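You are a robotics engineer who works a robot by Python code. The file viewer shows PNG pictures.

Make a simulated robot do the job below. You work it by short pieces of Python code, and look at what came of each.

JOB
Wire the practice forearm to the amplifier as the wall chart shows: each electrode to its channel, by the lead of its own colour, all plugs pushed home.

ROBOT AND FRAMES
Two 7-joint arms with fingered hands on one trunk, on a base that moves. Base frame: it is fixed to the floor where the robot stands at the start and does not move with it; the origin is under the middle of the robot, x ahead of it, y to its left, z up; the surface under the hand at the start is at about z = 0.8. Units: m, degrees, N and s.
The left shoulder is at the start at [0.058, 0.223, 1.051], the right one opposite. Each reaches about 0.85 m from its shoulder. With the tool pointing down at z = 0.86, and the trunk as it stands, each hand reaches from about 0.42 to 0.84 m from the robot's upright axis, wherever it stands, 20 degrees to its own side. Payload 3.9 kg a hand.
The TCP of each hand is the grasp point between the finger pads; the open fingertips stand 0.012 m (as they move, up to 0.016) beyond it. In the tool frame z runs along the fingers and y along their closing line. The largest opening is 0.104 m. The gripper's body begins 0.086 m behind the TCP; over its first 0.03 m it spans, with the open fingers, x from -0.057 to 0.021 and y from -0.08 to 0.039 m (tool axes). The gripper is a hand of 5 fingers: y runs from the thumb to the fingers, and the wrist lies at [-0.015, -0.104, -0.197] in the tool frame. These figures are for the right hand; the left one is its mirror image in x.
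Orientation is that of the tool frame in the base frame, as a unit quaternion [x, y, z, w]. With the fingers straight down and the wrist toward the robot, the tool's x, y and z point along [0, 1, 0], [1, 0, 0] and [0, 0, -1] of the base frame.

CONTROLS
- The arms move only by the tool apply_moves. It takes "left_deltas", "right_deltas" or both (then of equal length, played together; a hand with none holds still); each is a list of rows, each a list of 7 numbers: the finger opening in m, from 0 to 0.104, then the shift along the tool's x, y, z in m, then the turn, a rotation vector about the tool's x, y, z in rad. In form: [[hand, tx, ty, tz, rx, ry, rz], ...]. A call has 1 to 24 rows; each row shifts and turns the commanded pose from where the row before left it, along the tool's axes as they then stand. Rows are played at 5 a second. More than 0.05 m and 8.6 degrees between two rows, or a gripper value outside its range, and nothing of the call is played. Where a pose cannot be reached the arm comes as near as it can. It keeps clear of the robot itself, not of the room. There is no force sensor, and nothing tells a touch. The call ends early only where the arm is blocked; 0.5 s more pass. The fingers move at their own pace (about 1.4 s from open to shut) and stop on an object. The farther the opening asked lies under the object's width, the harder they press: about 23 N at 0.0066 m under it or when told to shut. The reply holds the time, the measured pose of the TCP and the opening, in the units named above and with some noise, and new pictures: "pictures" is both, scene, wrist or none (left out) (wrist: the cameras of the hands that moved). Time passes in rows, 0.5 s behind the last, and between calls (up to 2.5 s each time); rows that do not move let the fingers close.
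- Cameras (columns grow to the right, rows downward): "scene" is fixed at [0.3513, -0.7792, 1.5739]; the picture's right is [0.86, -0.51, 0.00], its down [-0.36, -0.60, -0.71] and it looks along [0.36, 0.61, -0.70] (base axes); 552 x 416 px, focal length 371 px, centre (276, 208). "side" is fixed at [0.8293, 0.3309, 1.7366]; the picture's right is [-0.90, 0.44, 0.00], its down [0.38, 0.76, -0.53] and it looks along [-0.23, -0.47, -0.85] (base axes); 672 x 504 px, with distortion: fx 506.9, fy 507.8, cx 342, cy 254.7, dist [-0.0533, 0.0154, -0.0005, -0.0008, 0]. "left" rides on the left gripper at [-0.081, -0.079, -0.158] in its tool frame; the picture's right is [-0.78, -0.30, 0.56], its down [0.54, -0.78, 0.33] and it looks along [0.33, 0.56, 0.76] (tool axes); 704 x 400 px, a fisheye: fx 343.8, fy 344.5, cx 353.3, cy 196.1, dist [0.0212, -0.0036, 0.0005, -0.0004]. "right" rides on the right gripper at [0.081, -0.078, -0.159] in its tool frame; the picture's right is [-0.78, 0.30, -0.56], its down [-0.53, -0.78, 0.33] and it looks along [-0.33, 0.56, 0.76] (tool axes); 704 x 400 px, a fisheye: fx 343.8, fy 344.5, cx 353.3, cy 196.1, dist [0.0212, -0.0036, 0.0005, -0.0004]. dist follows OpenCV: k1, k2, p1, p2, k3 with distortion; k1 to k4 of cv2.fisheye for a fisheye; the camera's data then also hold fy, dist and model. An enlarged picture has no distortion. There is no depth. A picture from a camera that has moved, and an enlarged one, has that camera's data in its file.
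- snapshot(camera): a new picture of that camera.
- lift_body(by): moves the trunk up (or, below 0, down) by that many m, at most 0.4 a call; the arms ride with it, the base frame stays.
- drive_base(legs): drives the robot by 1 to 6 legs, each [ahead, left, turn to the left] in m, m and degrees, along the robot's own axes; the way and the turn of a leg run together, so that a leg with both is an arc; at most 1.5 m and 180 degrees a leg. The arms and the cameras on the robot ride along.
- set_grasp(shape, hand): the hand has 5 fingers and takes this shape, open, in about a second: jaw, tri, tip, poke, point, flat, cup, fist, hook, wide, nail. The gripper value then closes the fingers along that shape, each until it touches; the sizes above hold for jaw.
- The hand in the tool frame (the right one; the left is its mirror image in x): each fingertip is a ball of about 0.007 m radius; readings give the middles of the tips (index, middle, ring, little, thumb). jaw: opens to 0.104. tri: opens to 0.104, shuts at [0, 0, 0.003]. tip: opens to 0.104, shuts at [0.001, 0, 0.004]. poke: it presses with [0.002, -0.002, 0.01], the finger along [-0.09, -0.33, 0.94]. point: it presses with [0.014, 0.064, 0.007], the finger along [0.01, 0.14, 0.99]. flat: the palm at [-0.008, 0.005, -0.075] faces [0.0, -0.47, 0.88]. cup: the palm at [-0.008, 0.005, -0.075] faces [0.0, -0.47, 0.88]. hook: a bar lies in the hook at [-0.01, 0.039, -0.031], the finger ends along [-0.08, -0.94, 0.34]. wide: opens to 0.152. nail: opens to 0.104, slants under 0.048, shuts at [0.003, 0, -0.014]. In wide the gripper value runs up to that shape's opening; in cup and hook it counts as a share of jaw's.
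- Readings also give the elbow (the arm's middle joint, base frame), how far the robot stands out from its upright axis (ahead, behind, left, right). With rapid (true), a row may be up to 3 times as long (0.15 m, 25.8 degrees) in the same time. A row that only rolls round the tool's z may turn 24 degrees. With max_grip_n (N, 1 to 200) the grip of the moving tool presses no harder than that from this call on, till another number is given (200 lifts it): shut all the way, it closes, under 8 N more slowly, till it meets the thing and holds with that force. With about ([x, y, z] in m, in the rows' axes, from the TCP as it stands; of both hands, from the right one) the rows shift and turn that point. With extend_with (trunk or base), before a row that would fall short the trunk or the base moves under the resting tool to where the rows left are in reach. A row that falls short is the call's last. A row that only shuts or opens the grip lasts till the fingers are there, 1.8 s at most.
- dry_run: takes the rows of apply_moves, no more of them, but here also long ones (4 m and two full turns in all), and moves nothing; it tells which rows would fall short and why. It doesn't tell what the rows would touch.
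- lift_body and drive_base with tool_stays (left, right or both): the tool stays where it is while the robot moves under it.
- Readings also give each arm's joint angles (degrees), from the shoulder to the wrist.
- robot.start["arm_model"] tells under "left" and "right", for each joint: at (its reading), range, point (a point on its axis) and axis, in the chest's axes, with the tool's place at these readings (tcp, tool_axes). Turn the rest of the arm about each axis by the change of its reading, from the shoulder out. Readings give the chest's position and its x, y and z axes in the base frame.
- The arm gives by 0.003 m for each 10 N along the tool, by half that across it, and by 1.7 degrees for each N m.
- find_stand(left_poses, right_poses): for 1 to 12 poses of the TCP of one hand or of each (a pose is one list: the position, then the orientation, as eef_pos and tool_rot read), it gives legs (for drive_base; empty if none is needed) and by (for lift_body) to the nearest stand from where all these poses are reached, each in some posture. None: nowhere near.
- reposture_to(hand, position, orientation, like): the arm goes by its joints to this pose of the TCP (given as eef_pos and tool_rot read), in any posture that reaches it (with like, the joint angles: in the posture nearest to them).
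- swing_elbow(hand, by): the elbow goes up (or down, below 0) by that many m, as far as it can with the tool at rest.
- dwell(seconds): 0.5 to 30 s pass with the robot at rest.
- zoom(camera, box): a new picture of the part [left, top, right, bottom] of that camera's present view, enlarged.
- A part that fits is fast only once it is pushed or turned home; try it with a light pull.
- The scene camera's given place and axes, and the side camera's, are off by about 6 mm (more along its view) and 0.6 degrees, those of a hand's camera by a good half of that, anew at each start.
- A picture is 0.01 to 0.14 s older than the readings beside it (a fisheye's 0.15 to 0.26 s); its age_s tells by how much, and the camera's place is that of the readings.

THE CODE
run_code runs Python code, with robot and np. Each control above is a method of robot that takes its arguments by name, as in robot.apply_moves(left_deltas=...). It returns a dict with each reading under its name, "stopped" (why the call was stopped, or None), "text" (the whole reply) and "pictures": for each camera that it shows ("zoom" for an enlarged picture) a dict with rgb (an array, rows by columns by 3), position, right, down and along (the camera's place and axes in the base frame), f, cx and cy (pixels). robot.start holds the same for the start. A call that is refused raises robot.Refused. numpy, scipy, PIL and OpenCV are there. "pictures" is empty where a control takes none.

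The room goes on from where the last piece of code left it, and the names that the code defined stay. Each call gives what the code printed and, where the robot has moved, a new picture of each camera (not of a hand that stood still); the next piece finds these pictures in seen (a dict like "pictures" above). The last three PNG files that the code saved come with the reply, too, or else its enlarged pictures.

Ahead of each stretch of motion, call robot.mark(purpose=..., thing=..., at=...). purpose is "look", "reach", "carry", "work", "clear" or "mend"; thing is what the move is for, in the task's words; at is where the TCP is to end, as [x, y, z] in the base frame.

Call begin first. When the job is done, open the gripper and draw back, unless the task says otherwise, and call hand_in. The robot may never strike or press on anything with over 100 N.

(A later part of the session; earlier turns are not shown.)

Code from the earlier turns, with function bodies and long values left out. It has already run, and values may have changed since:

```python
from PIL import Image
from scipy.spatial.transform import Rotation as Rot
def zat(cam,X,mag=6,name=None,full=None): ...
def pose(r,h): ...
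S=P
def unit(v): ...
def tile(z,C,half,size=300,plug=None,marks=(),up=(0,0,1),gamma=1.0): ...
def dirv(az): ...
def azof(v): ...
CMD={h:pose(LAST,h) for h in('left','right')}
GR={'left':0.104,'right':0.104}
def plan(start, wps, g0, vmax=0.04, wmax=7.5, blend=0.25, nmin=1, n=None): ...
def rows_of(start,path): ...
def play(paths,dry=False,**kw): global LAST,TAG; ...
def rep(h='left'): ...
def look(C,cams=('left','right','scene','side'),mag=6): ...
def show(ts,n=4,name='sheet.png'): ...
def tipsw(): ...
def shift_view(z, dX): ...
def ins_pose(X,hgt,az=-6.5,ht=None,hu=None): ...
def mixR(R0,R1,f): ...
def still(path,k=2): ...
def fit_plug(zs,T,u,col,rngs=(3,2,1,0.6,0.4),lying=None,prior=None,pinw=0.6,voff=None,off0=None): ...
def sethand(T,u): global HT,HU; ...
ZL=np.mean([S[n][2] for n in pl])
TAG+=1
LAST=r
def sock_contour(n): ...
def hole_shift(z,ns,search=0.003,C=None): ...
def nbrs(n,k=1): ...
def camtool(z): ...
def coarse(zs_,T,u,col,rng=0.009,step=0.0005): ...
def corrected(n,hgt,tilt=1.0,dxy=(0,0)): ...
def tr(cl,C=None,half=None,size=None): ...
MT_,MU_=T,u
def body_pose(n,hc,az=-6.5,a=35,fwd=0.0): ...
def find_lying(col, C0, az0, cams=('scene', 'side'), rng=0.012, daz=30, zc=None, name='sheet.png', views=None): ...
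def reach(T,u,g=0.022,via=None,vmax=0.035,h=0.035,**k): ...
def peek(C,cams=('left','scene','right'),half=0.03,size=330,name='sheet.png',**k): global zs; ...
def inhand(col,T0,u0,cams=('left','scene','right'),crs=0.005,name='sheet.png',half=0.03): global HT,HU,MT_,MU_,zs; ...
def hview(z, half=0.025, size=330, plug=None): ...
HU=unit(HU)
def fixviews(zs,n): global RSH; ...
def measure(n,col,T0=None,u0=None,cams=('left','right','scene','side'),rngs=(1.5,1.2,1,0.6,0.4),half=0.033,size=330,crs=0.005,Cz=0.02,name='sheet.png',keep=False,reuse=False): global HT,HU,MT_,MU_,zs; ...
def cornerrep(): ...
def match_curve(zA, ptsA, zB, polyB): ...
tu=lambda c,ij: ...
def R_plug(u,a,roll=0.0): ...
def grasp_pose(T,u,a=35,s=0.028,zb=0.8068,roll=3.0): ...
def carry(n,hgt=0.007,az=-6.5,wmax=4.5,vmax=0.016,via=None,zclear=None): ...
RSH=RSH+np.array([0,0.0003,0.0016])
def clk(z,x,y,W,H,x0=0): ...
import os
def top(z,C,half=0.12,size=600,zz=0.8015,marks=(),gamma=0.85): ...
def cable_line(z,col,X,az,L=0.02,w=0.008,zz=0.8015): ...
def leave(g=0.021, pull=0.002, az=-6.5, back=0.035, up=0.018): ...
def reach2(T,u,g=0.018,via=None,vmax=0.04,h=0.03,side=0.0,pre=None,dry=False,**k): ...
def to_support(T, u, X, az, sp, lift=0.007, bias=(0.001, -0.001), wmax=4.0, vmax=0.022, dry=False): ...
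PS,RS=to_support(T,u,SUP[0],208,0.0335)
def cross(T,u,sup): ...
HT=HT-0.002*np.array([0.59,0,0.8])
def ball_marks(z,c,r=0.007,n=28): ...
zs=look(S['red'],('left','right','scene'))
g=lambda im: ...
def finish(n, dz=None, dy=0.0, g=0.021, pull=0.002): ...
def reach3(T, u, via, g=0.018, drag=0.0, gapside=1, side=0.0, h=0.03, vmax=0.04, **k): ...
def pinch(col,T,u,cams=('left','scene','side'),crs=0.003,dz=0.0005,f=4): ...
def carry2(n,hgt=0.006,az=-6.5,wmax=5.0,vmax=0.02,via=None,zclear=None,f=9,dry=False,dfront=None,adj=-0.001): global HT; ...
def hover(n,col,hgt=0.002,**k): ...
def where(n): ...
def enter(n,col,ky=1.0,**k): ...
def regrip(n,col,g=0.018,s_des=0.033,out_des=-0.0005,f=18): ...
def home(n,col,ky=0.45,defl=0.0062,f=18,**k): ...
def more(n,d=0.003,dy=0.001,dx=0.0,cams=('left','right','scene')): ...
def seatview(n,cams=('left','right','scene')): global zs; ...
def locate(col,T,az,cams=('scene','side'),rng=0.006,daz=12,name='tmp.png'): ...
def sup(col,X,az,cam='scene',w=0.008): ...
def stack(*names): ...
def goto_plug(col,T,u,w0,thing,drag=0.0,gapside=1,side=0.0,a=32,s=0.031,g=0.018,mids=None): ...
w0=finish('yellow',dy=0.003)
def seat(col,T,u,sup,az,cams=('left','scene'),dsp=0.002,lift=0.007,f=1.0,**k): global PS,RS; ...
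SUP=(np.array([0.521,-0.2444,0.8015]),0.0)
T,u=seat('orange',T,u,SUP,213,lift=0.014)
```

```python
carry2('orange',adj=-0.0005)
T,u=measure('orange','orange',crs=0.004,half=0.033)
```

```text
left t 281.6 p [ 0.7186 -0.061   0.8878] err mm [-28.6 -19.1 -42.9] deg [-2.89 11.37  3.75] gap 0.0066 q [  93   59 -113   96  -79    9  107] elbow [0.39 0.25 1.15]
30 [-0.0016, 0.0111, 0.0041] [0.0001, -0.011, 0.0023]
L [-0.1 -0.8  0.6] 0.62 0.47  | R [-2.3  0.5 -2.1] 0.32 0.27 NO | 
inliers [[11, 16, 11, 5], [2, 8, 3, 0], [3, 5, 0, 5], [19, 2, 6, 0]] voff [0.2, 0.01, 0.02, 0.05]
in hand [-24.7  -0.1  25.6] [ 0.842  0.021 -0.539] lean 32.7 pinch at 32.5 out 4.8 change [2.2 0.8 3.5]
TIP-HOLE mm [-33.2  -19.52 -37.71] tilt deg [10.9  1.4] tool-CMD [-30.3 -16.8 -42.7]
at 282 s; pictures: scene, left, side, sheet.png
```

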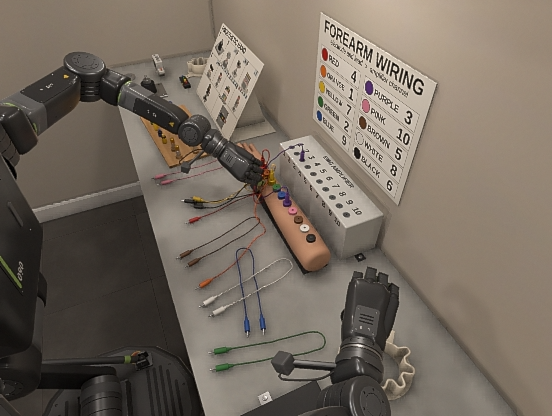

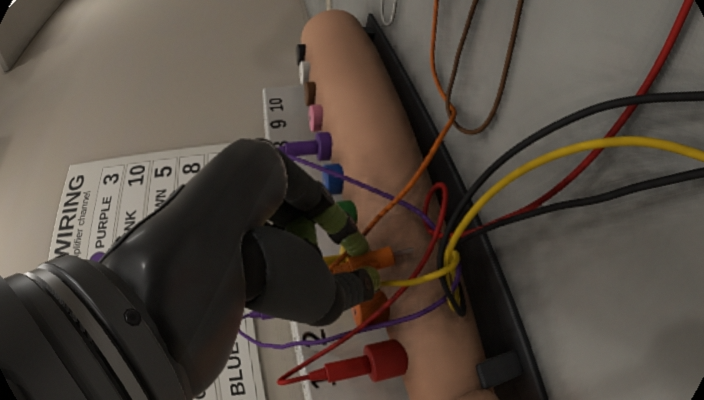

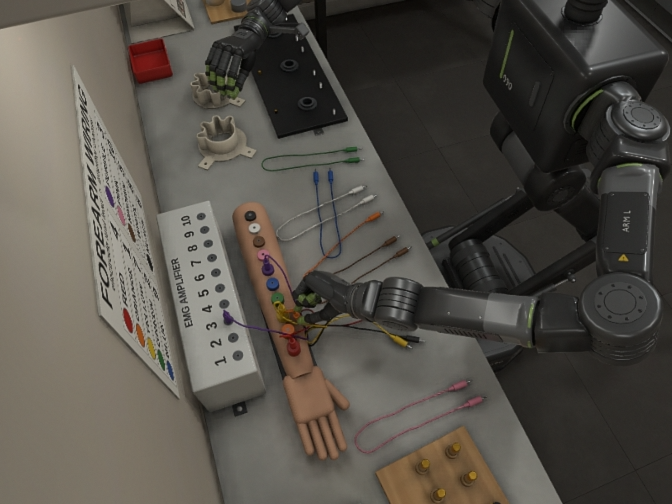

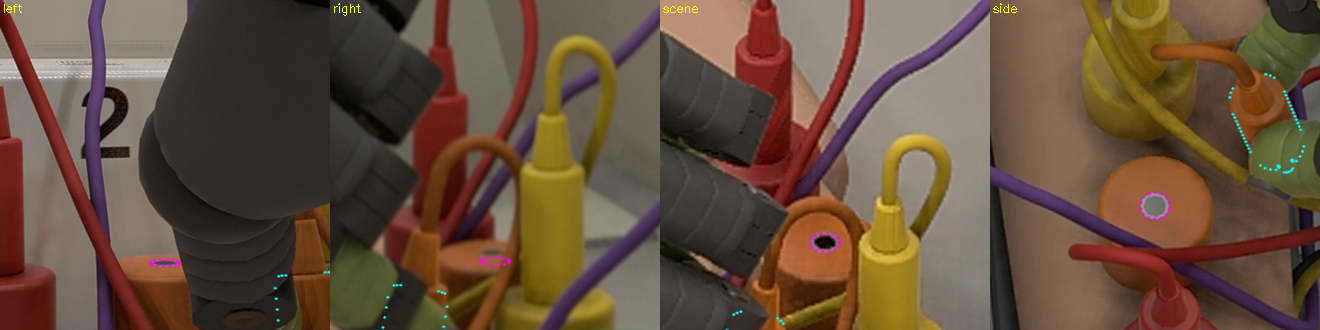

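```python
print(LAST['text'])
peek(MT_+[0,0,0.01],cams=('left','right','scene','side'),half=0.04,size=330)
```

```text
time: 281.6
left_eef_pos: [0.7186, -0.061, 0.8878]
left_tool_rot: [0.919, -0.009, 0.393, 0.034]
left_finger_gap: 0.0066
left_shape: tip
left_fingertips: [[-0.0016, 0.0111, 0.0041], [0.009, -0.0029, -0.0545], [0.025, -0.0046, -0.0632], [0.0366, -0.0062, -0.0682], [0.0001, -0.011, 0.0023]]
left_joint angles: [92.9, 58.7, -112.8, 95.7, -78.6, 8.6, 107.3]
left_elbow: [0.3875, 0.2497, 1.1477]
right_eef_pos: [0.6584, -0.539, 1.0108]
right_tool_rot: [0.37, 0.836, 0.371, 0.164]
right_finger_gap: 0.0104
right_shape: jaw
right_fingertips: [[0.0058, 0.0119, 0.0046], [-0.0113, 0.0121, 0.0044], [-0.0271, 0.0127, 0.001], [-0.043, 0.0145, -0.0125], [0.0002, -0.0131, 0.0029]]
right_joint angles: [105.6, 55.6, -127.1, 78.8, -141.9, -37.8, -124.1]
right_elbow: [0.2286, -0.7155, 1.1865]
left joints allow a turn about the tool's z of: [230.0, 0.0]
trunk travel left (down, up): [-0.276, 0.116]
robot x, y, heading: [0.0924, -0.2008, -9.8]
stands out: [0.66, 0.382, 0.567, 0.558]
chest position: [0.0816, -0.1981, 1.1585]
chest axes: [[0.9836, -0.1723, -0.0536], [0.1726, 0.985, 0.0002], [0.0527, -0.0094, 0.9986]]
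at 282 s; pictures: sheet.png
```

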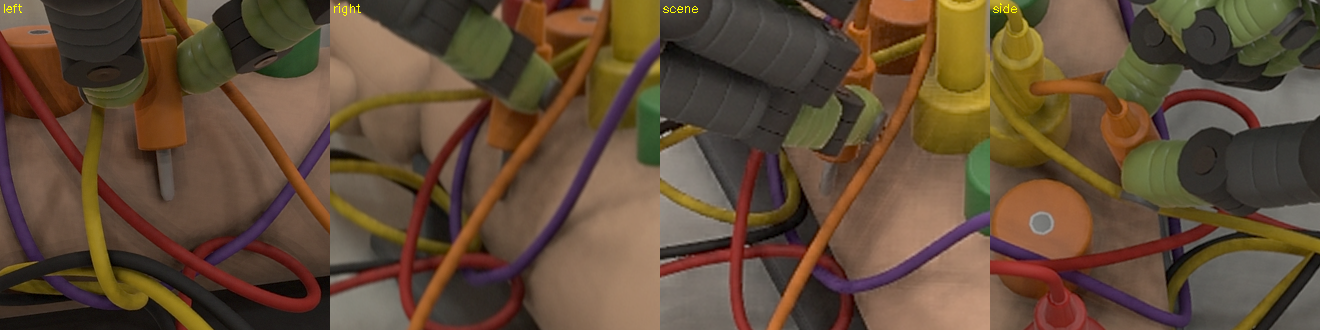

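```python
def play(paths,dry=False,tol=0.016,**kw):
    global LAST,TAG
    N=max(len(v) for v in paths.values())
    paths={h:v+[v[-1]]*(N-len(v)) for h,v in paths.items()}
    k=int(np.ceil(N/24)); cuts=np.linspace(0,N,k+1).round().astype(int)
    if dry or N>12:
        idx=sorted(set(np.linspace(0,N-1,min(N,24)).round().astype(int)))
        r=robot.dry_run(**{h+'_deltas':rows_of(CMD[h],[v[i] for i in idx]) for h,v in paths.items()})
        if dry or not r['text'].startswith('every row'): print('DRY',N,r['text'][:900])
        if dry: return r
        if not r['text'].startswith('every row'): raise RuntimeError('not in reach; nothing moved')
    for a,b in zip(cuts[:-1],cuts[1:]):
        args={h+'_deltas':rows_of(CMD[h],v[a:b]) for h,v in paths.items()}
        r=robot.apply_moves(**args,**kw); LAST=r; TAG+=1
        for h,v in paths.items():
            CMD[h]=(v[b-1][0],v[b-1][1]); GR[h]=v[b-1][2]
        head=r['text'].split('time:')[0].strip(); tail=r['text'].split('chest axes')[-1].split('\n',1)[1:]
        if head or (tail and tail[0].strip()): print('NOTE',head,tail)
        bad=any(np.linalg.norm(pose(r,h)[0]-CMD[h][0])>tol or np.degrees(Rot.from_matrix(pose(r,h)[1]@CMD[h][1].T).magnitude())>3 for h in paths)
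        if r['stopped'] or bad:
            print('STOPPED',r['stopped'],'off' if bad else ''); print(r['text'])
            for h in paths: rep(h); CMD[h]=pose(r,h)
            raise RuntimeError('stopped')
    for h in paths: rep(h)
    return r
print([k for k in LAST.keys()])
pm,Rm=pose(LAST,'left'); CMD['left']=(pm+[0,0.0018,-0.0005],Rm)
HT=np.array([-0.0255,-0.0005,0.024]); HU=unit([0.842,0.021,-0.539])
p0,R0=CMD['left']; p1,R1=ins_pose(S['orange'],0.007)
robot.mark(purpose='mend',thing='orange plug up to the orange electrode',at=list(map(float,p1)))
path=still(plan(CMD['left'],[(p0+[-0.004,0.002,0.025],mixR(R0,R1,0.3)),(p0+[0.002,0.012,0.056],mixR(R0,R1,0.8)),(p1+[-0.008,0,0.012],R1),(p1,R1)],0.0,vmax=0.016,wmax=4.5,blend=0.5),2)
play({'left':path})
T,u=measure('orange','orange',crs=0.004,half=0.033)
```

```text
['stopped', 'text', 'time', 'left_eef_pos', 'left_tool_rot', 'left_finger_gap', 'left_shape', 'left_fingertips', 'left_joint angles', 'left_elbow', 'right_eef_pos', 'right_tool_rot', 'right_finger_gap', 'right_shape', 'right_fingertips', 'right_joint angles', 'right_elbow', "left joints allow a turn about the tool's z of", 'trunk travel left (down, up)', 'robot x, y, heading', 'stands out', 'chest position', 'chest axes', 'pictures']
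left t 283.5 p [ 0.7453 -0.0423  0.9315] err mm [ 0.2 -2.1 -0.1] deg [0.02 0.22 0.09] gap 0.0066 q [ 84  63 -97  94 -66  12  81] elbow [0.37 0.26 1.13]
L [-0.5 -0.6 -0.6] 0.56 0.39  | R [ 1.2 -1.2 -1.9] 0.27 0.25 NO | 
inliers [[12, 16, 9, 5], [4, 8, 3, 2], [4, 8, 8, 5], [12, 1, 6, 3]] voff [0.11, 0.04, 0.07, 0.06]
in hand [-25.4  -1.6  24.1] [ 0.833  0.049 -0.551] lean 33.5 pinch at 32.3 out 2.8 change [ 0.1 -1.1  0.1]
TIP-HOLE mm [ 0.11 -0.06  6.53] tilt deg [-0.8 -1.4] tool-CMD [-0.  -1.  -0.5]
at 284 s; pictures: scene, left, side, sheet.png
```

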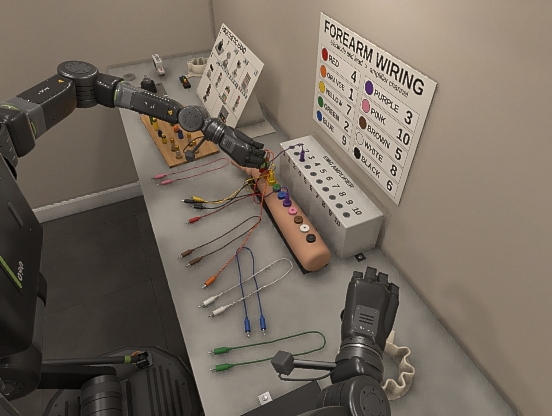

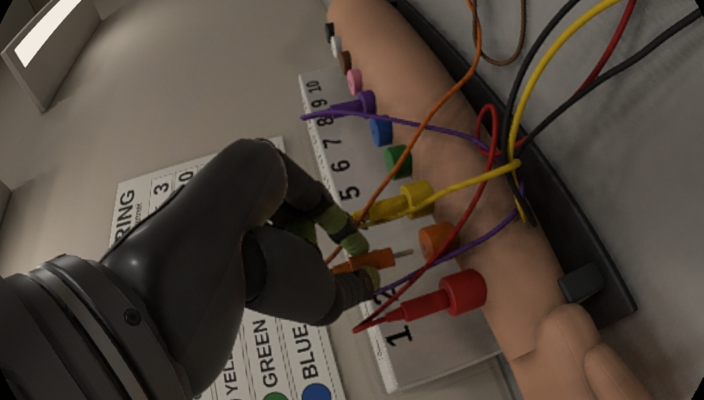

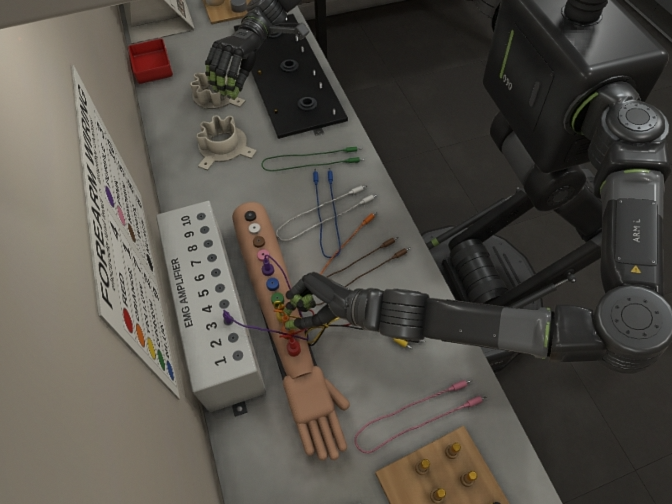

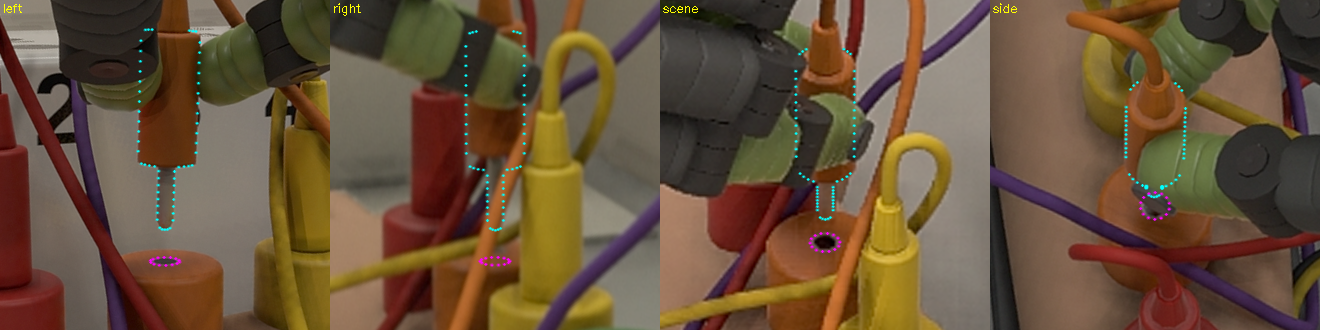

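```python
def enter(n,col,ky=1.0,f=14,**k):
    p1,R1=corrected(n,0.0,tilt=0.6); h0=max(0.0,(MT_-S[n])[2])
    robot.mark(purpose='work',thing='%s plug into %s'%(col,where(n)),at=list(map(float,p1-[0,0,0.014])))
    play({'left':[(p1+[0,y*ky,-d],R1,0.0) for y,d in ((0,-min(h0*0.6,0.003)),(0,-0.0005),(0,0.0015),(0.0003,0.004),(0.0008,0.0065),(0.0012,0.009),(0.0012,0.009))]},max_grip_n=f)
    ft=np.array(LAST['left_fingertips'])[[0,4]]; print(ft[0],ft[1],'apart %.1f'%(np.linalg.norm(ft[0]-ft[1])*1000))
    T,u=measure(n,col,T0=S[n]+[0,0,-0.005],u0=unit([0,0,1]),crs=0,half=0.03,rngs=(3,2,1,0.6,0.4),name='in.png',**k)
    d=T-S[n]; return bool(np.hypot(*d[:2])<0.0012 and -0.009<d[2]<-0.003 and np.hypot(*u[:2])<0.06 and (pose(LAST,'left')[0]-CMD['left'][0])[2]<0.0048)
def put(n,col,**k):
    if enter(n,col):
        T,u=home(n,col,defl=0.0075,f=19,**k); stack('in.png','sheet.png')
    else: print('not pushed home')
put('orange','orange')
```

```text
left t 285.4 p [ 0.7458 -0.0408  0.9183] err mm [ 0.5 -2.4  2.2] deg [0.06 0.13 0.15] gap 0.0059 q [ 79  62 -92  92 -62  12  75] elbow [0.37 0.26 1.12]
[-0.0007  0.0101  0.0044] [-0.0003 -0.0098  0.0036] apart 19.9
L [2.6 3.  3.9] 0.25 0.25 NO | R [-0.7 -0.3 -2.2] 0.29 0.27  | 
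inliers [[12, 11, 10, 1], [9, 2, 0, 2], [8, 3, 6, 4], [5, 1, 3, 0]] voff [0.1, 0.02, 0.06, 0.06]
in hand [-24.6  -0.1  24.3] [ 0.836  0.014 -0.549] lean 33.3 pinch at 31.7 out 3.4 change [0.7 1.5 0.1]
TIP-HOLE mm [ 0.17 -0.27 -8.51] tilt deg [-0.   1.2] tool-CMD [-0.3 -1.1 -0.6]
left t 287.0 p [ 0.7417 -0.04    0.9105] err mm [-3.6 -4.1  6.6] deg [-0.11 -0.23 -0.05] gap 0.0045 q [ 76  62 -90  92 -60  12  72] elbow [0.37 0.26 1.11]
D 12.2 [-0.001, 0.0073, 0.0032] [-0.0004, -0.0041, 0.0014]
L [1.3 1.3 2.9] 0.43 0.42 NO | R [-0.3 -0.6 -2.3] 0.29 0.28  | 
inliers [[6, 8, 8, 0], [8, 1, 0, 1], [13, 5, 4, 4], [8, 3, 6, 5]] voff [0.28, 0.05, 0.1, 0.11]
in hand [-19.2   0.6  24.7] [ 0.882 -0.002 -0.471] lean 28.1 pinch at 26.7 out 9.2 change [5.4 0.7 0.5]
TIP-HOLE mm [ -1.48  -1.06 -10.67] tilt deg [5.  1.7] tool-CMD [-5.4 -3.4  5.1]
at 287 s; pictures: scene, left, side, sheet.png
```

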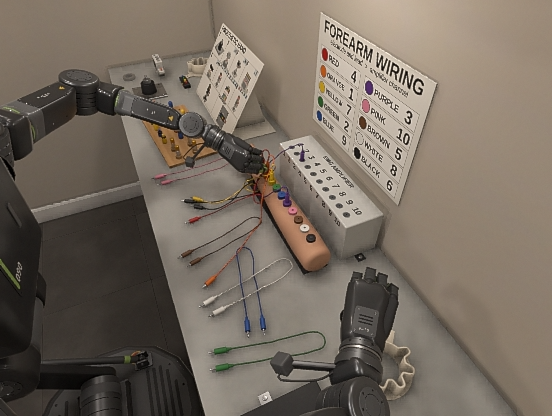

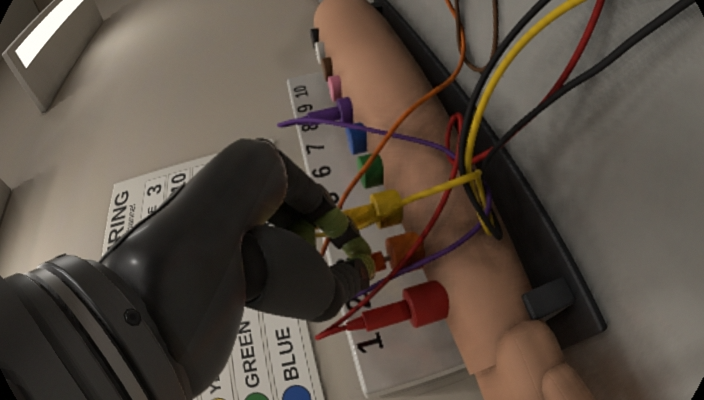

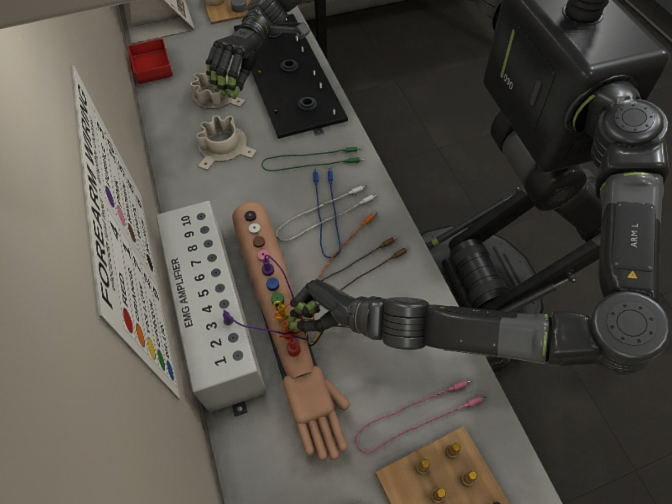

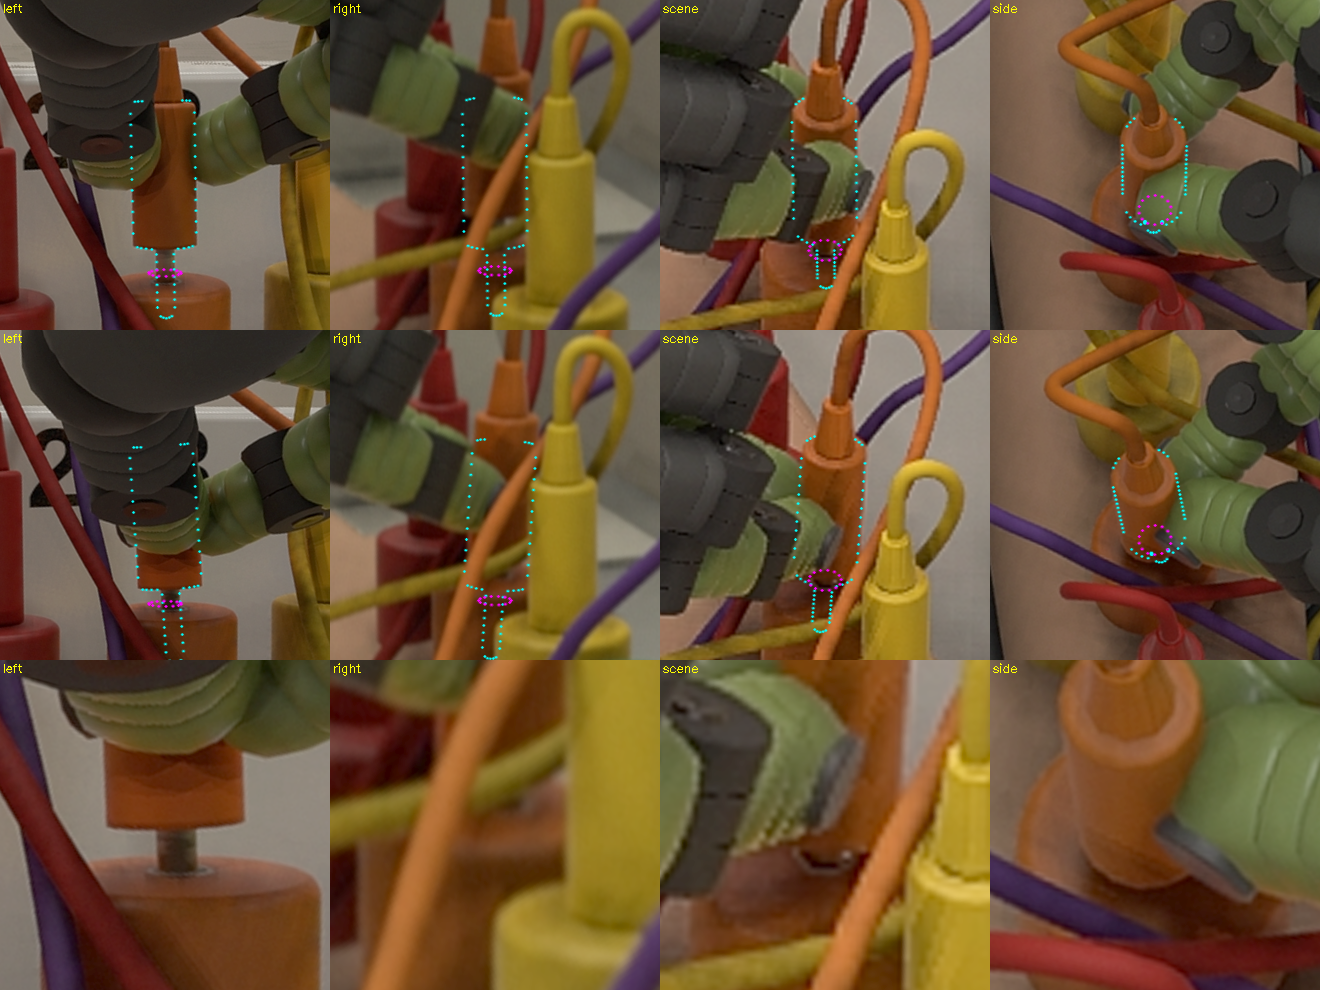

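```python
def regrip2(n,col,depth=None,tilt=None,g=0.018,s_des=0.033,f=20,fwd=0.0012,look_=True,mend=False):
    global MT_,MU_
    p0,R0=CMD['left']; pm,_=pose(LAST,'left'); u=MU_ if tilt is None else unit([tilt[0],tilt[1],1]); depth=-(MT_-S[n])[2] if depth is None else depth
    piv=S[n]-[0,0,depth/2]; T=piv-u*depth/2; fw=unit(np.r_[R0[:2,2],0]); lf=np.cross([0,0,1.],fw)
    pg=T+u*s_des+fw*fwd+lf*0.0012-[0,0,0.0008]-R0@np.array([0,0,0.004]); pu=pm+[0,0.0018,-0.0003]
    print('shift',((pg-pu)*1000).round(1),'unload',((pu-p0)*1000).round(1))
    robot.mark(purpose='mend' if mend else 'work',thing='%s plug in %s: take it centred, to push it home'%(col,where(n)),at=list(map(float,pg)))
    pre=[(pu,R0,0.0)] if np.linalg.norm(pu-p0)>0.003 else []
    play({'left':pre+[(pu,R0,g),((pu+pg)/2,R0,g),(pg,R0,g),(pg,R0,0.0)]},max_grip_n=f)
    ft=np.array(LAST['left_fingertips'])[[0,4]]; ap=np.linalg.norm(ft[0]-ft[1]); print(ft[0],ft[1],'apart %.1f'%(ap*1000))
    MT_,MU_=T,u
    if look_: measure(n,col,T0=T,u0=u,crs=0,half=0.03,rngs=(2,1.5,1,0.6,0.4),name='re.png')
    return ap
ap=regrip2('orange','orange',depth=0.010,tilt=(0.02,0.0),mend=True)
```

```text
shift [ 8.4 -1.4  4.3] unload [-3.6 -2.3  6.3]
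left t 290.3 p [ 0.7506 -0.0394  0.9157] err mm [0.5 0.2 1.2] deg [0.12 0.18 0.06] gap 0.0026 q [ 78  62 -92  91 -62  13  74] elbow [0.37 0.26 1.11]
[-0.0008  0.0103  0.0058] [-0.0005 -0.01    0.0034] apart 20.4
L [-0.2 -1.4  2.8] 0.33 0.31  | R [ 2.  -1.  -0.1] 0.25 0.22  | 
inliers [[8, 1, 1, 2], [12, 1, 0, 1], [2, 4, 3, 0], [6, 8, 6, 3]] voff [0.12, 0.08, 0.05, 0.02]
in hand [-24.3  -3.1  20.1] [ 0.815  0.185 -0.549] lean 34.0 pinch at 29.3 out -0.2 change [ 0.3 -3.  -4.1]
TIP-HOLE mm [  0.89   5.44 -10.16] tilt deg [-1.8 -8.6] tool-CMD [-1.4  2.3 -3.1]
at 290 s; pictures: scene, left, side, re.png
```

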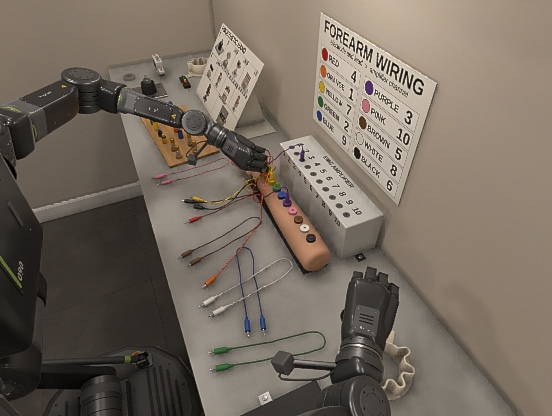

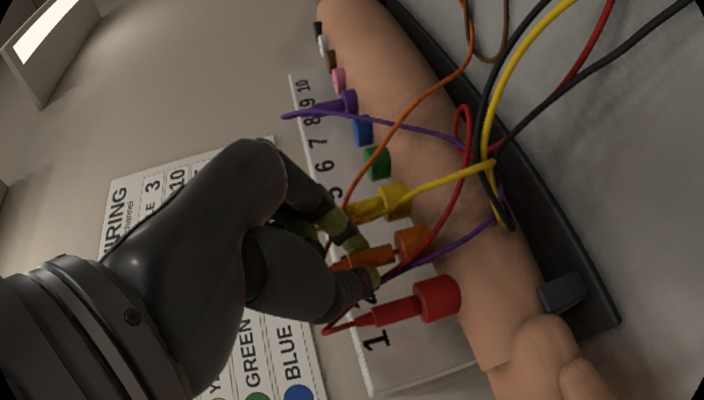

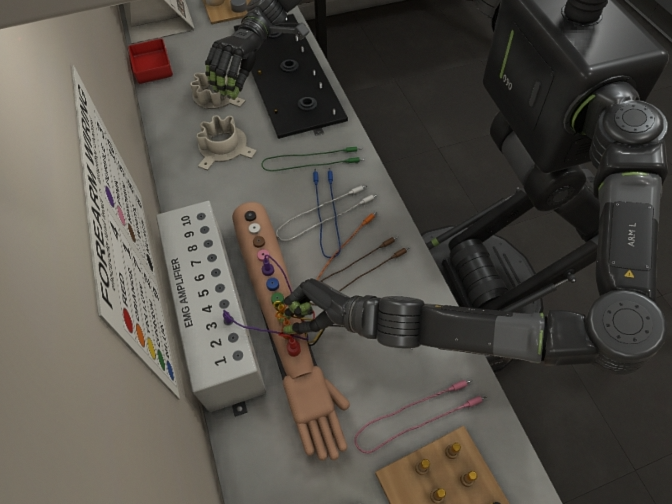

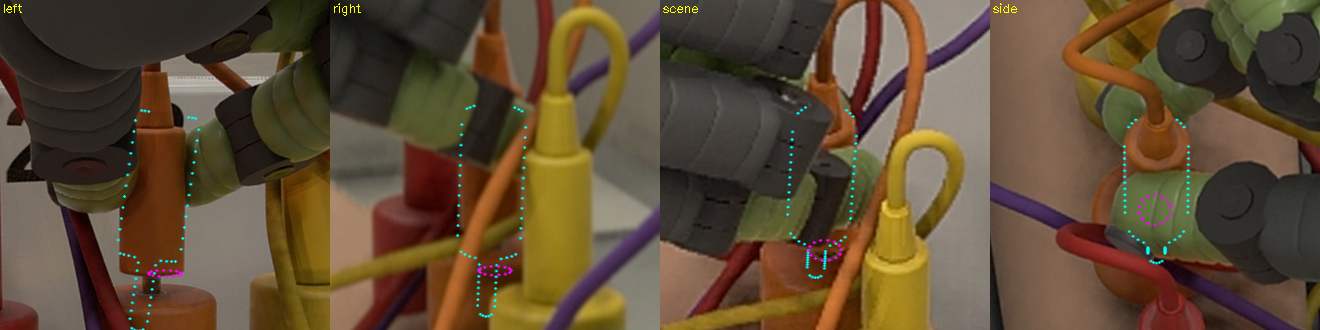

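```python
def fixviews(zs,n):
    global RSH
    for c,z in zs.items():
        if c=='left':
            shift_view(z,-LSH); off,s1,s2=hole_shift(z,nbrs(n),0.003); ok=s1>0.2 and s1>1.12*s2 and np.linalg.norm(off)<0.0026
            if ok: shift_view(z,-off)
            else: z['loose']=1
            print('L',((off+LSH)*1000).round(1),'%.2f %.2f'%(s1,s2),'' if ok else 'NO',end=' | ')
        if c=='right':
            shift_view(z,-RSH); off,s1,s2=hole_shift(z,nbrs(n,2),0.0025); ok=s1>0.1 and s1>1.08*s2 and np.linalg.norm(off)<0.0024
            if ok: shift_view(z,-off); RSH=RSH+off*0.4
            else: z['w']=0.4; z['loose']=1
            print('R',(off*1000).round(1),'%.2f %.2f'%(s1,s2),'' if ok else 'NO',end=' | ')
    print()
LSH=np.array([-0.0004,-0.0006,-0.0005])
def measure(n,col,T0=None,u0=None,cams=('left','right','scene','side'),rngs=(1.5,1.2,1,0.6,0.4),half=0.033,size=330,crs=0.005,Cz=0.02,name='sheet.png',keep=False,reuse=False):
    global zs,HT,HU,MT_,MU_
    X=S[n]; C=X+[0,0,Cz]
    if not reuse: zs=look(C,cams); fixviews(zs,n)
    p,R=camtool(zs['left']); zz=list(zs.values())
    T=p+R@HT if T0 is None else T0; u=R@HU if u0 is None else u0
    if 'side' in zs: zs['side']['w']=0.6
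    if crs: T=coarse(zz,T,u,col,crs)
    T,u,q=fit_plug(zz,T,u,col,rngs=rngs,voff=[1.0 if z.get('loose') else {'left':0.3,'right':0.4,'scene':0.15,'side':0.15}[c] for c,z in zs.items()])
    print('inliers',q,'voff',[round(float(np.linalg.norm(z['off'])*1000),2) for z in zz]); p=p-zs['left']['off']
    ht,hu=R.T@(T-p),R.T@u; c=np.array([0,0,0.004]); s=(c-ht)@hu; dd=ht+hu*s-c
    print('in hand lean %.1f'%np.degrees(np.arctan2(-hu[2],hu[0])),'skew %.1f'%np.degrees(hu[1]),'pinch at %.1f out %.1f'%(s*1000,dd@unit([-hu[2],0,hu[0]])*1000),end=' | ')
    if not keep and 0.016<s<0.04 and np.linalg.norm(dd)<0.009: HT,HU=ht,hu
    print('TIP-HOLE mm',((T-X)*1000).round(2),'tilt deg',np.degrees(u[:2]).round(1),'tool-CMD',((p-CMD['left'][0])*1000).round(1))
    MT_,MU_=T,u
    show([tile(z,C,half,size,plug=(T+z.get('off',0),u),marks=[sock_contour(n)[0][28:56:2]],gamma=0.8) for z in zz],4 if size<=330 else 2,name)
    return T,u
def home(n,col,ky=0.42,defl=0.008,f=20,cams=('left','right','scene')):
    p0,R0=CMD['left']; pm,_=pose(LAST,'left'); ld=max(0,pm[2]-p0[2]-0.001); rem=0.014+(MT_-S[n])[2]
    dxy=np.r_[-MU_[:2]*0.029,0]; D=rem+defl-ld+0.0008; Y=ky*(defl-ld); N=max(3,int(np.ceil(D/0.003)))
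    robot.mark(purpose='work',thing='%s plug: push home in %s'%(col,where(n)),at=list(map(float,pm-[0,0,rem])))
    rows=[(p0+dxy*min(1,i/2)+[0,Y*(i/N),-D*i/N],R0,0.0) for i in range(1,N+1)]
    play({'left':still(rows,1)},max_grip_n=f)
    print('D %.1f'%(D*1000),LAST['left_fingertips'][0],LAST['left_fingertips'][4])
    seatview(n)
def seatview(n,cams=('left','right','scene')):
    global zs
    zs=look(S[n],cams); show([tile(zs['left'],S[n]+[0,0,0.018],0.03,330,gamma=0.7)]+[tile(z,S[n]+[0,0,0.003],0.014,330,gamma=0.7) for z in zs.values()])
os.remove('re.png')
MT_=S['orange']+[0,0,-0.010]; MU_=unit([0,-0.01,1])
home('orange','orange')
```

```text
left t 291.6 p [ 0.7506 -0.0404  0.9089] err mm [ 0.5 -4.3  7. ] deg [-0.17 -0.32  0.06] gap 0.0021 q [ 75  61 -88  90 -59  13  70] elbow [0.37 0.26 1.1 ]
D 12.6 [-0.0008, 0.0117, 0.0059] [0.0009, -0.0089, 0.0031]
at 292 s; pictures: scene, left, side, sheet.png
```

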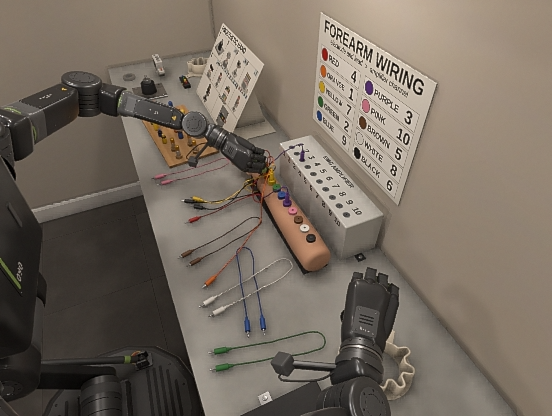

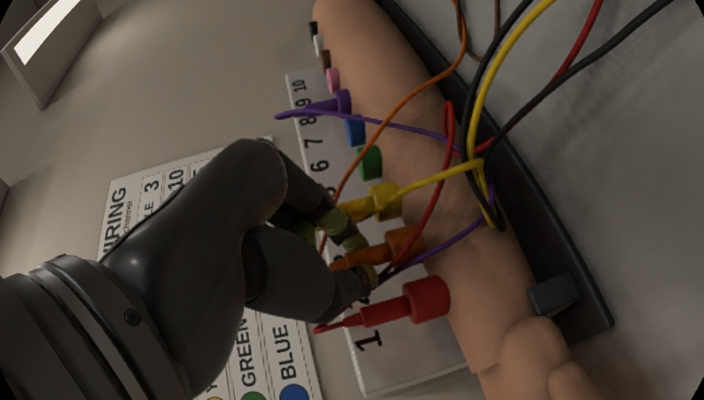

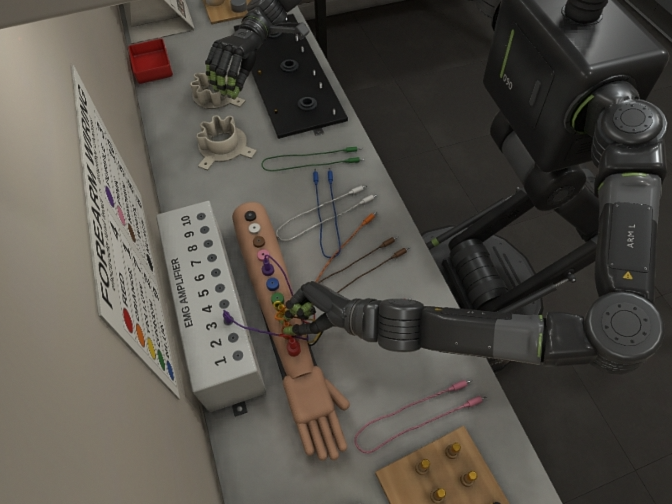

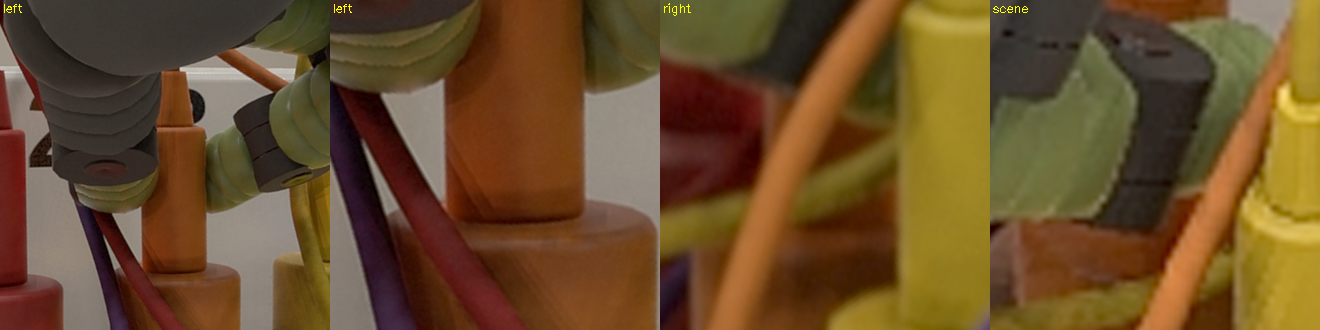

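```python
def survey(C=(0.56,-0.27),half=0.2,size=660,cams=('scene','side'),mag=2.6):
    ts=[top(zat(c,np.array([C[0],C[1],0.80]),mag if c!='side' else mag*0.9),C,half,size,zz=0.803) for c in cams]; show(ts,2)
survey()
```

```text
at 292 s; pictures: sheet.png
```

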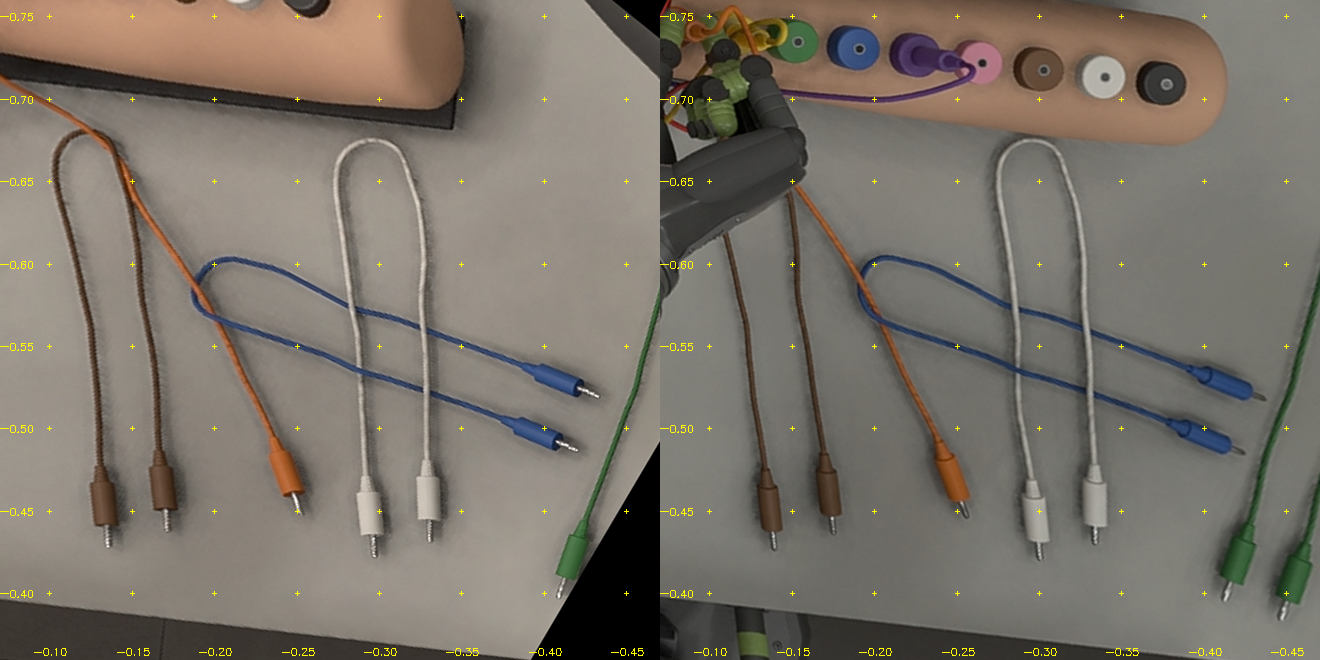

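```python
T,u=locate('white',S['whiteA'],182); a_=sup('white',(0.507,-0.289),3); b_=sup('white',(0.507,-0.289),3,'side')
SUP=((a_[0]+b_[0])/2,(a_[1]+b_[1])/2)
w0=finish('orange',dy=0.0025,g=0.018)
T,u=goto_plug('white',T,u,w0,'white lead, first plug')
T,u=pinch('white',T,u,cams=('left','scene')); print(T,azof(-u)); stack('tmp.png','sheet.png')
```

```text
lying white tip [ 0.43   -0.3322  0.8055] az 181.3 score 1.26 [[24, 1, 6, 1], [23, 0, 9, 5]] [0.1, 0.1]
cable white scene [ 0.507  -0.2884  0.8015] az 3 score 0.54
cable white side [ 0.5071 -0.2901  0.8015] az 8 score 0.63
left t 293.4 p [ 0.7504 -0.0404  0.9086] err mm [ 0.3 -1.8  0.3] deg [0.12 0.18 0.06] gap 0.0187 q [ 76  61 -90  91 -61  13  72] elbow [0.37 0.26 1.11]
left t 298.1 p [ 0.4638 -0.337   0.813 ] err mm [ 0.2 -4.4  3.6] deg [-0.12  0.01 -0.01] gap 0.0188 q [  83   15 -109   75  -46   47  148] elbow [0.48 0.02 1.1 ]
20 tips z [0.8096 0.8114] mid - plug [ 0.1 -4.1  4.7]
left t 299.4 p [ 0.465  -0.335   0.8124] err mm [ 1.4 -2.4  3.5] deg [0.02 0.01 0.07] gap 0.0126 q [  83   15 -109   75  -46   47  148] elbow [0.48 0.02 1.1 ]
[-0.0014, 0.0103, 0.0022] [0.0004, -0.0116, 0.0019] z [0.8107 0.8112]
[[13, 7, 11, 0], [17, 5, 0, 0]] voff [0.7, 0.0]
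in hand [-26.6  -2.1  22.2] [ 0.867  0.026 -0.498] lean 29.8 pinch at 32.7 off [ 2.3 -0.6  3.9] tips apart 22.0
[ 0.4286 -0.3346  0.8068] 180.14051102697613
at 299 s; pictures: scene, left, side, sheet.png
```

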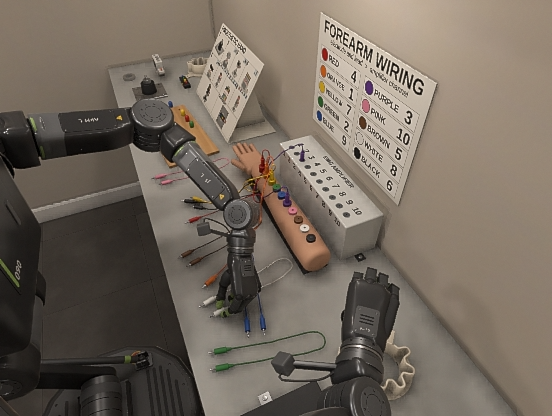

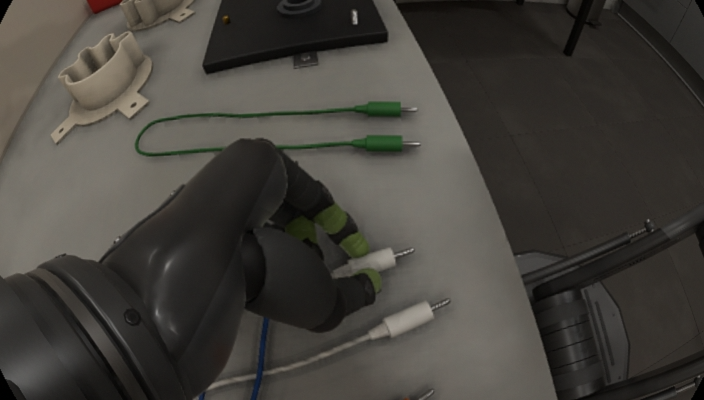

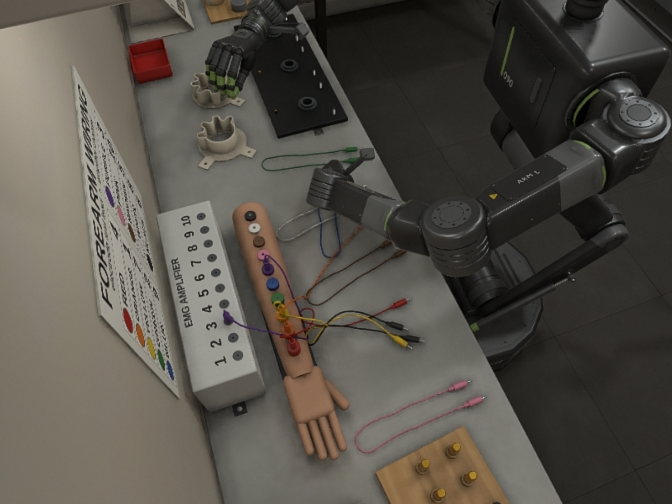

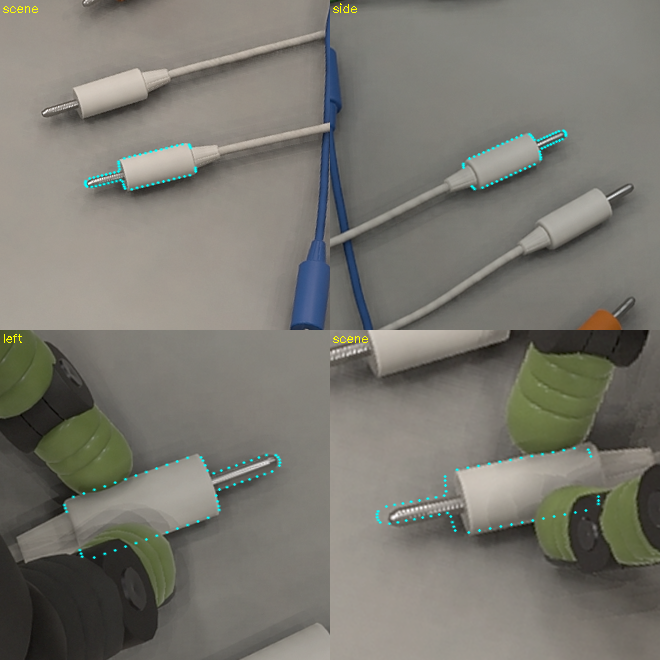

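```python
def pinch(col,T,u,cams=('left','scene'),dz=0.0005,f=4):
    p0,R0=CMD['left']; p=p0-[0,0,dz]
    play({'left':[(p,R0,0.011),(p,R0,0.0),(p,R0,0.0)]},max_grip_n=f)
    return held_flat(col,T,u,cams)
def held_flat(col,T,u,cams=('left','scene')):
    global zs,HT,HU
    tw=tipsw(); y=unit(np.cross(u,[0,0,1.])); T=T+y*((tw.mean(0)-T)@y)*0.7
    zs=look(T+u*0.022,cams); zz=list(zs.values())
    T,u,q=fit_plug(zz,T,u,col,rngs=(2,1.5,1,0.6,0.4),lying=ZL,voff=[{'left':1.5,'right':0.7,'scene':0.15,'side':0.15}[c] for c in zs])
    p,R=camtool(zs['left']); p=p-zs['left']['off']; HT,HU=R.T@(T-p),R.T@u; ft=np.array(LAST['left_fingertips'])[[0,4]]; c=ft.mean(0); s=(c-HT)@HU
    print(q,'T',T.round(4),'az %.1f'%azof(-u),'pinch at %.1f off'%(s*1000),((HT+HU*s-c)*1000).round(1),'apart %.1f'%(np.linalg.norm(ft[0]-ft[1])*1000),'z',tw[:,2].round(4))
    show([tile(z,T+u*0.022,0.03,330,plug=(T+z['off'],u),gamma=0.75) for z in zz],4)
    return T,u
T,u=held_flat('white',np.array([0.4303,-0.3345,ZL]),-dirv(180.5)); os.rename('sheet.png','tmp.png')
T,u=seat('white',T,u,SUP,150,lift=0.014,bias=(0.0005,-0.0015)); stack('tmp.png','sheet.png')
```

```text
[[13, 6, 11, 1], [13, 1, 7, 3]] T [ 0.4314 -0.3344  0.8056] az 180.3 pinch at 32.7 off [ 2.2 -0.7  3.5] apart 22.0 z [0.8107 0.8112]
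left t 302.6 p [ 0.5072 -0.2897  0.8176] err mm [ 1.4 -1.5  0.7] deg [0.51 0.02 0.15] gap 0.0101 q [  80    3 -106   46  -44   83  116] elbow [ 0.47 -0.04  1.09]
left t 304.0 p [ 0.5082 -0.2908  0.8116] err mm [ 2.4 -2.6  3.9] deg [0.02 0.15 0.05] gap 0.0101 q [  80    2 -106   45  -44   83  115] elbow [ 0.47 -0.05  1.09]
[-0.0012, 0.009, 0.004] [-0.0008, -0.0133, 0.0029] z [0.8084 0.8102]
[[12, 8, 9, 1], [12, 0, 11, 0]] voff [1.1, 0.0]
in hand [-27.6  -2.3  22.3] [ 0.855 -0.013 -0.519] lean 31.3 pinch at 32.5 off [ 1.2 -0.5  2. ] tips apart 22.3
crossing at s=36.8, height there 6.4, pitch -0.2
at 304 s; pictures: scene, left, side, sheet.png
```

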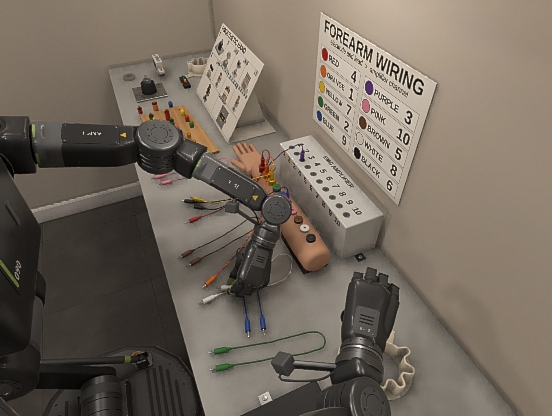

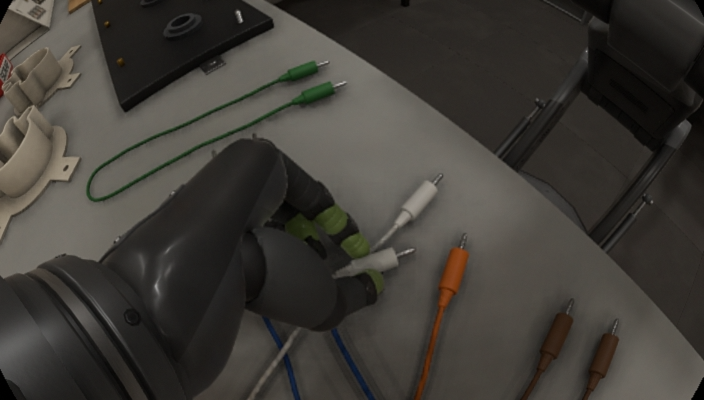

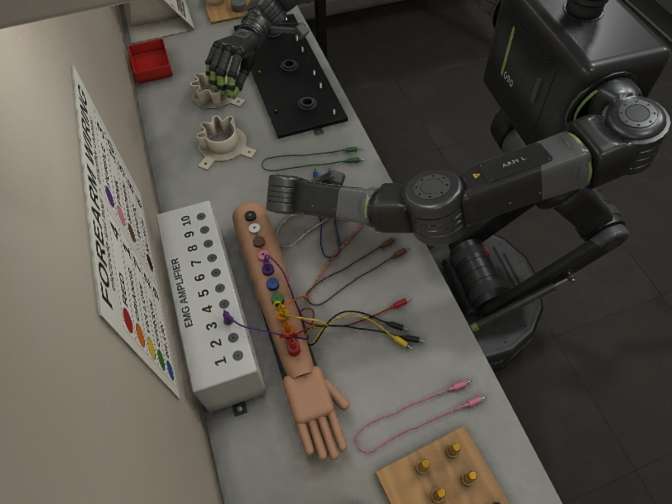

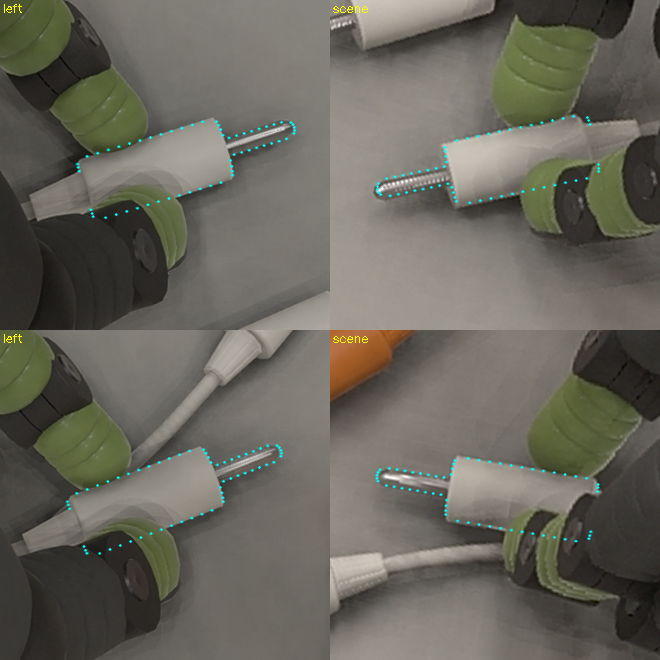

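```python
zs=look(T+u*0.03,('left','scene','side'))
line=np.array([SUP[0]+dirv(SUP[1])*s for s in np.linspace(-0.04,0.04,17)])
show([tile(z,T+u*0.03,0.045,440,marks=[line],gamma=0.9) for z in zs.values()],3)
```

```text
at 304 s; pictures: sheet.png
```

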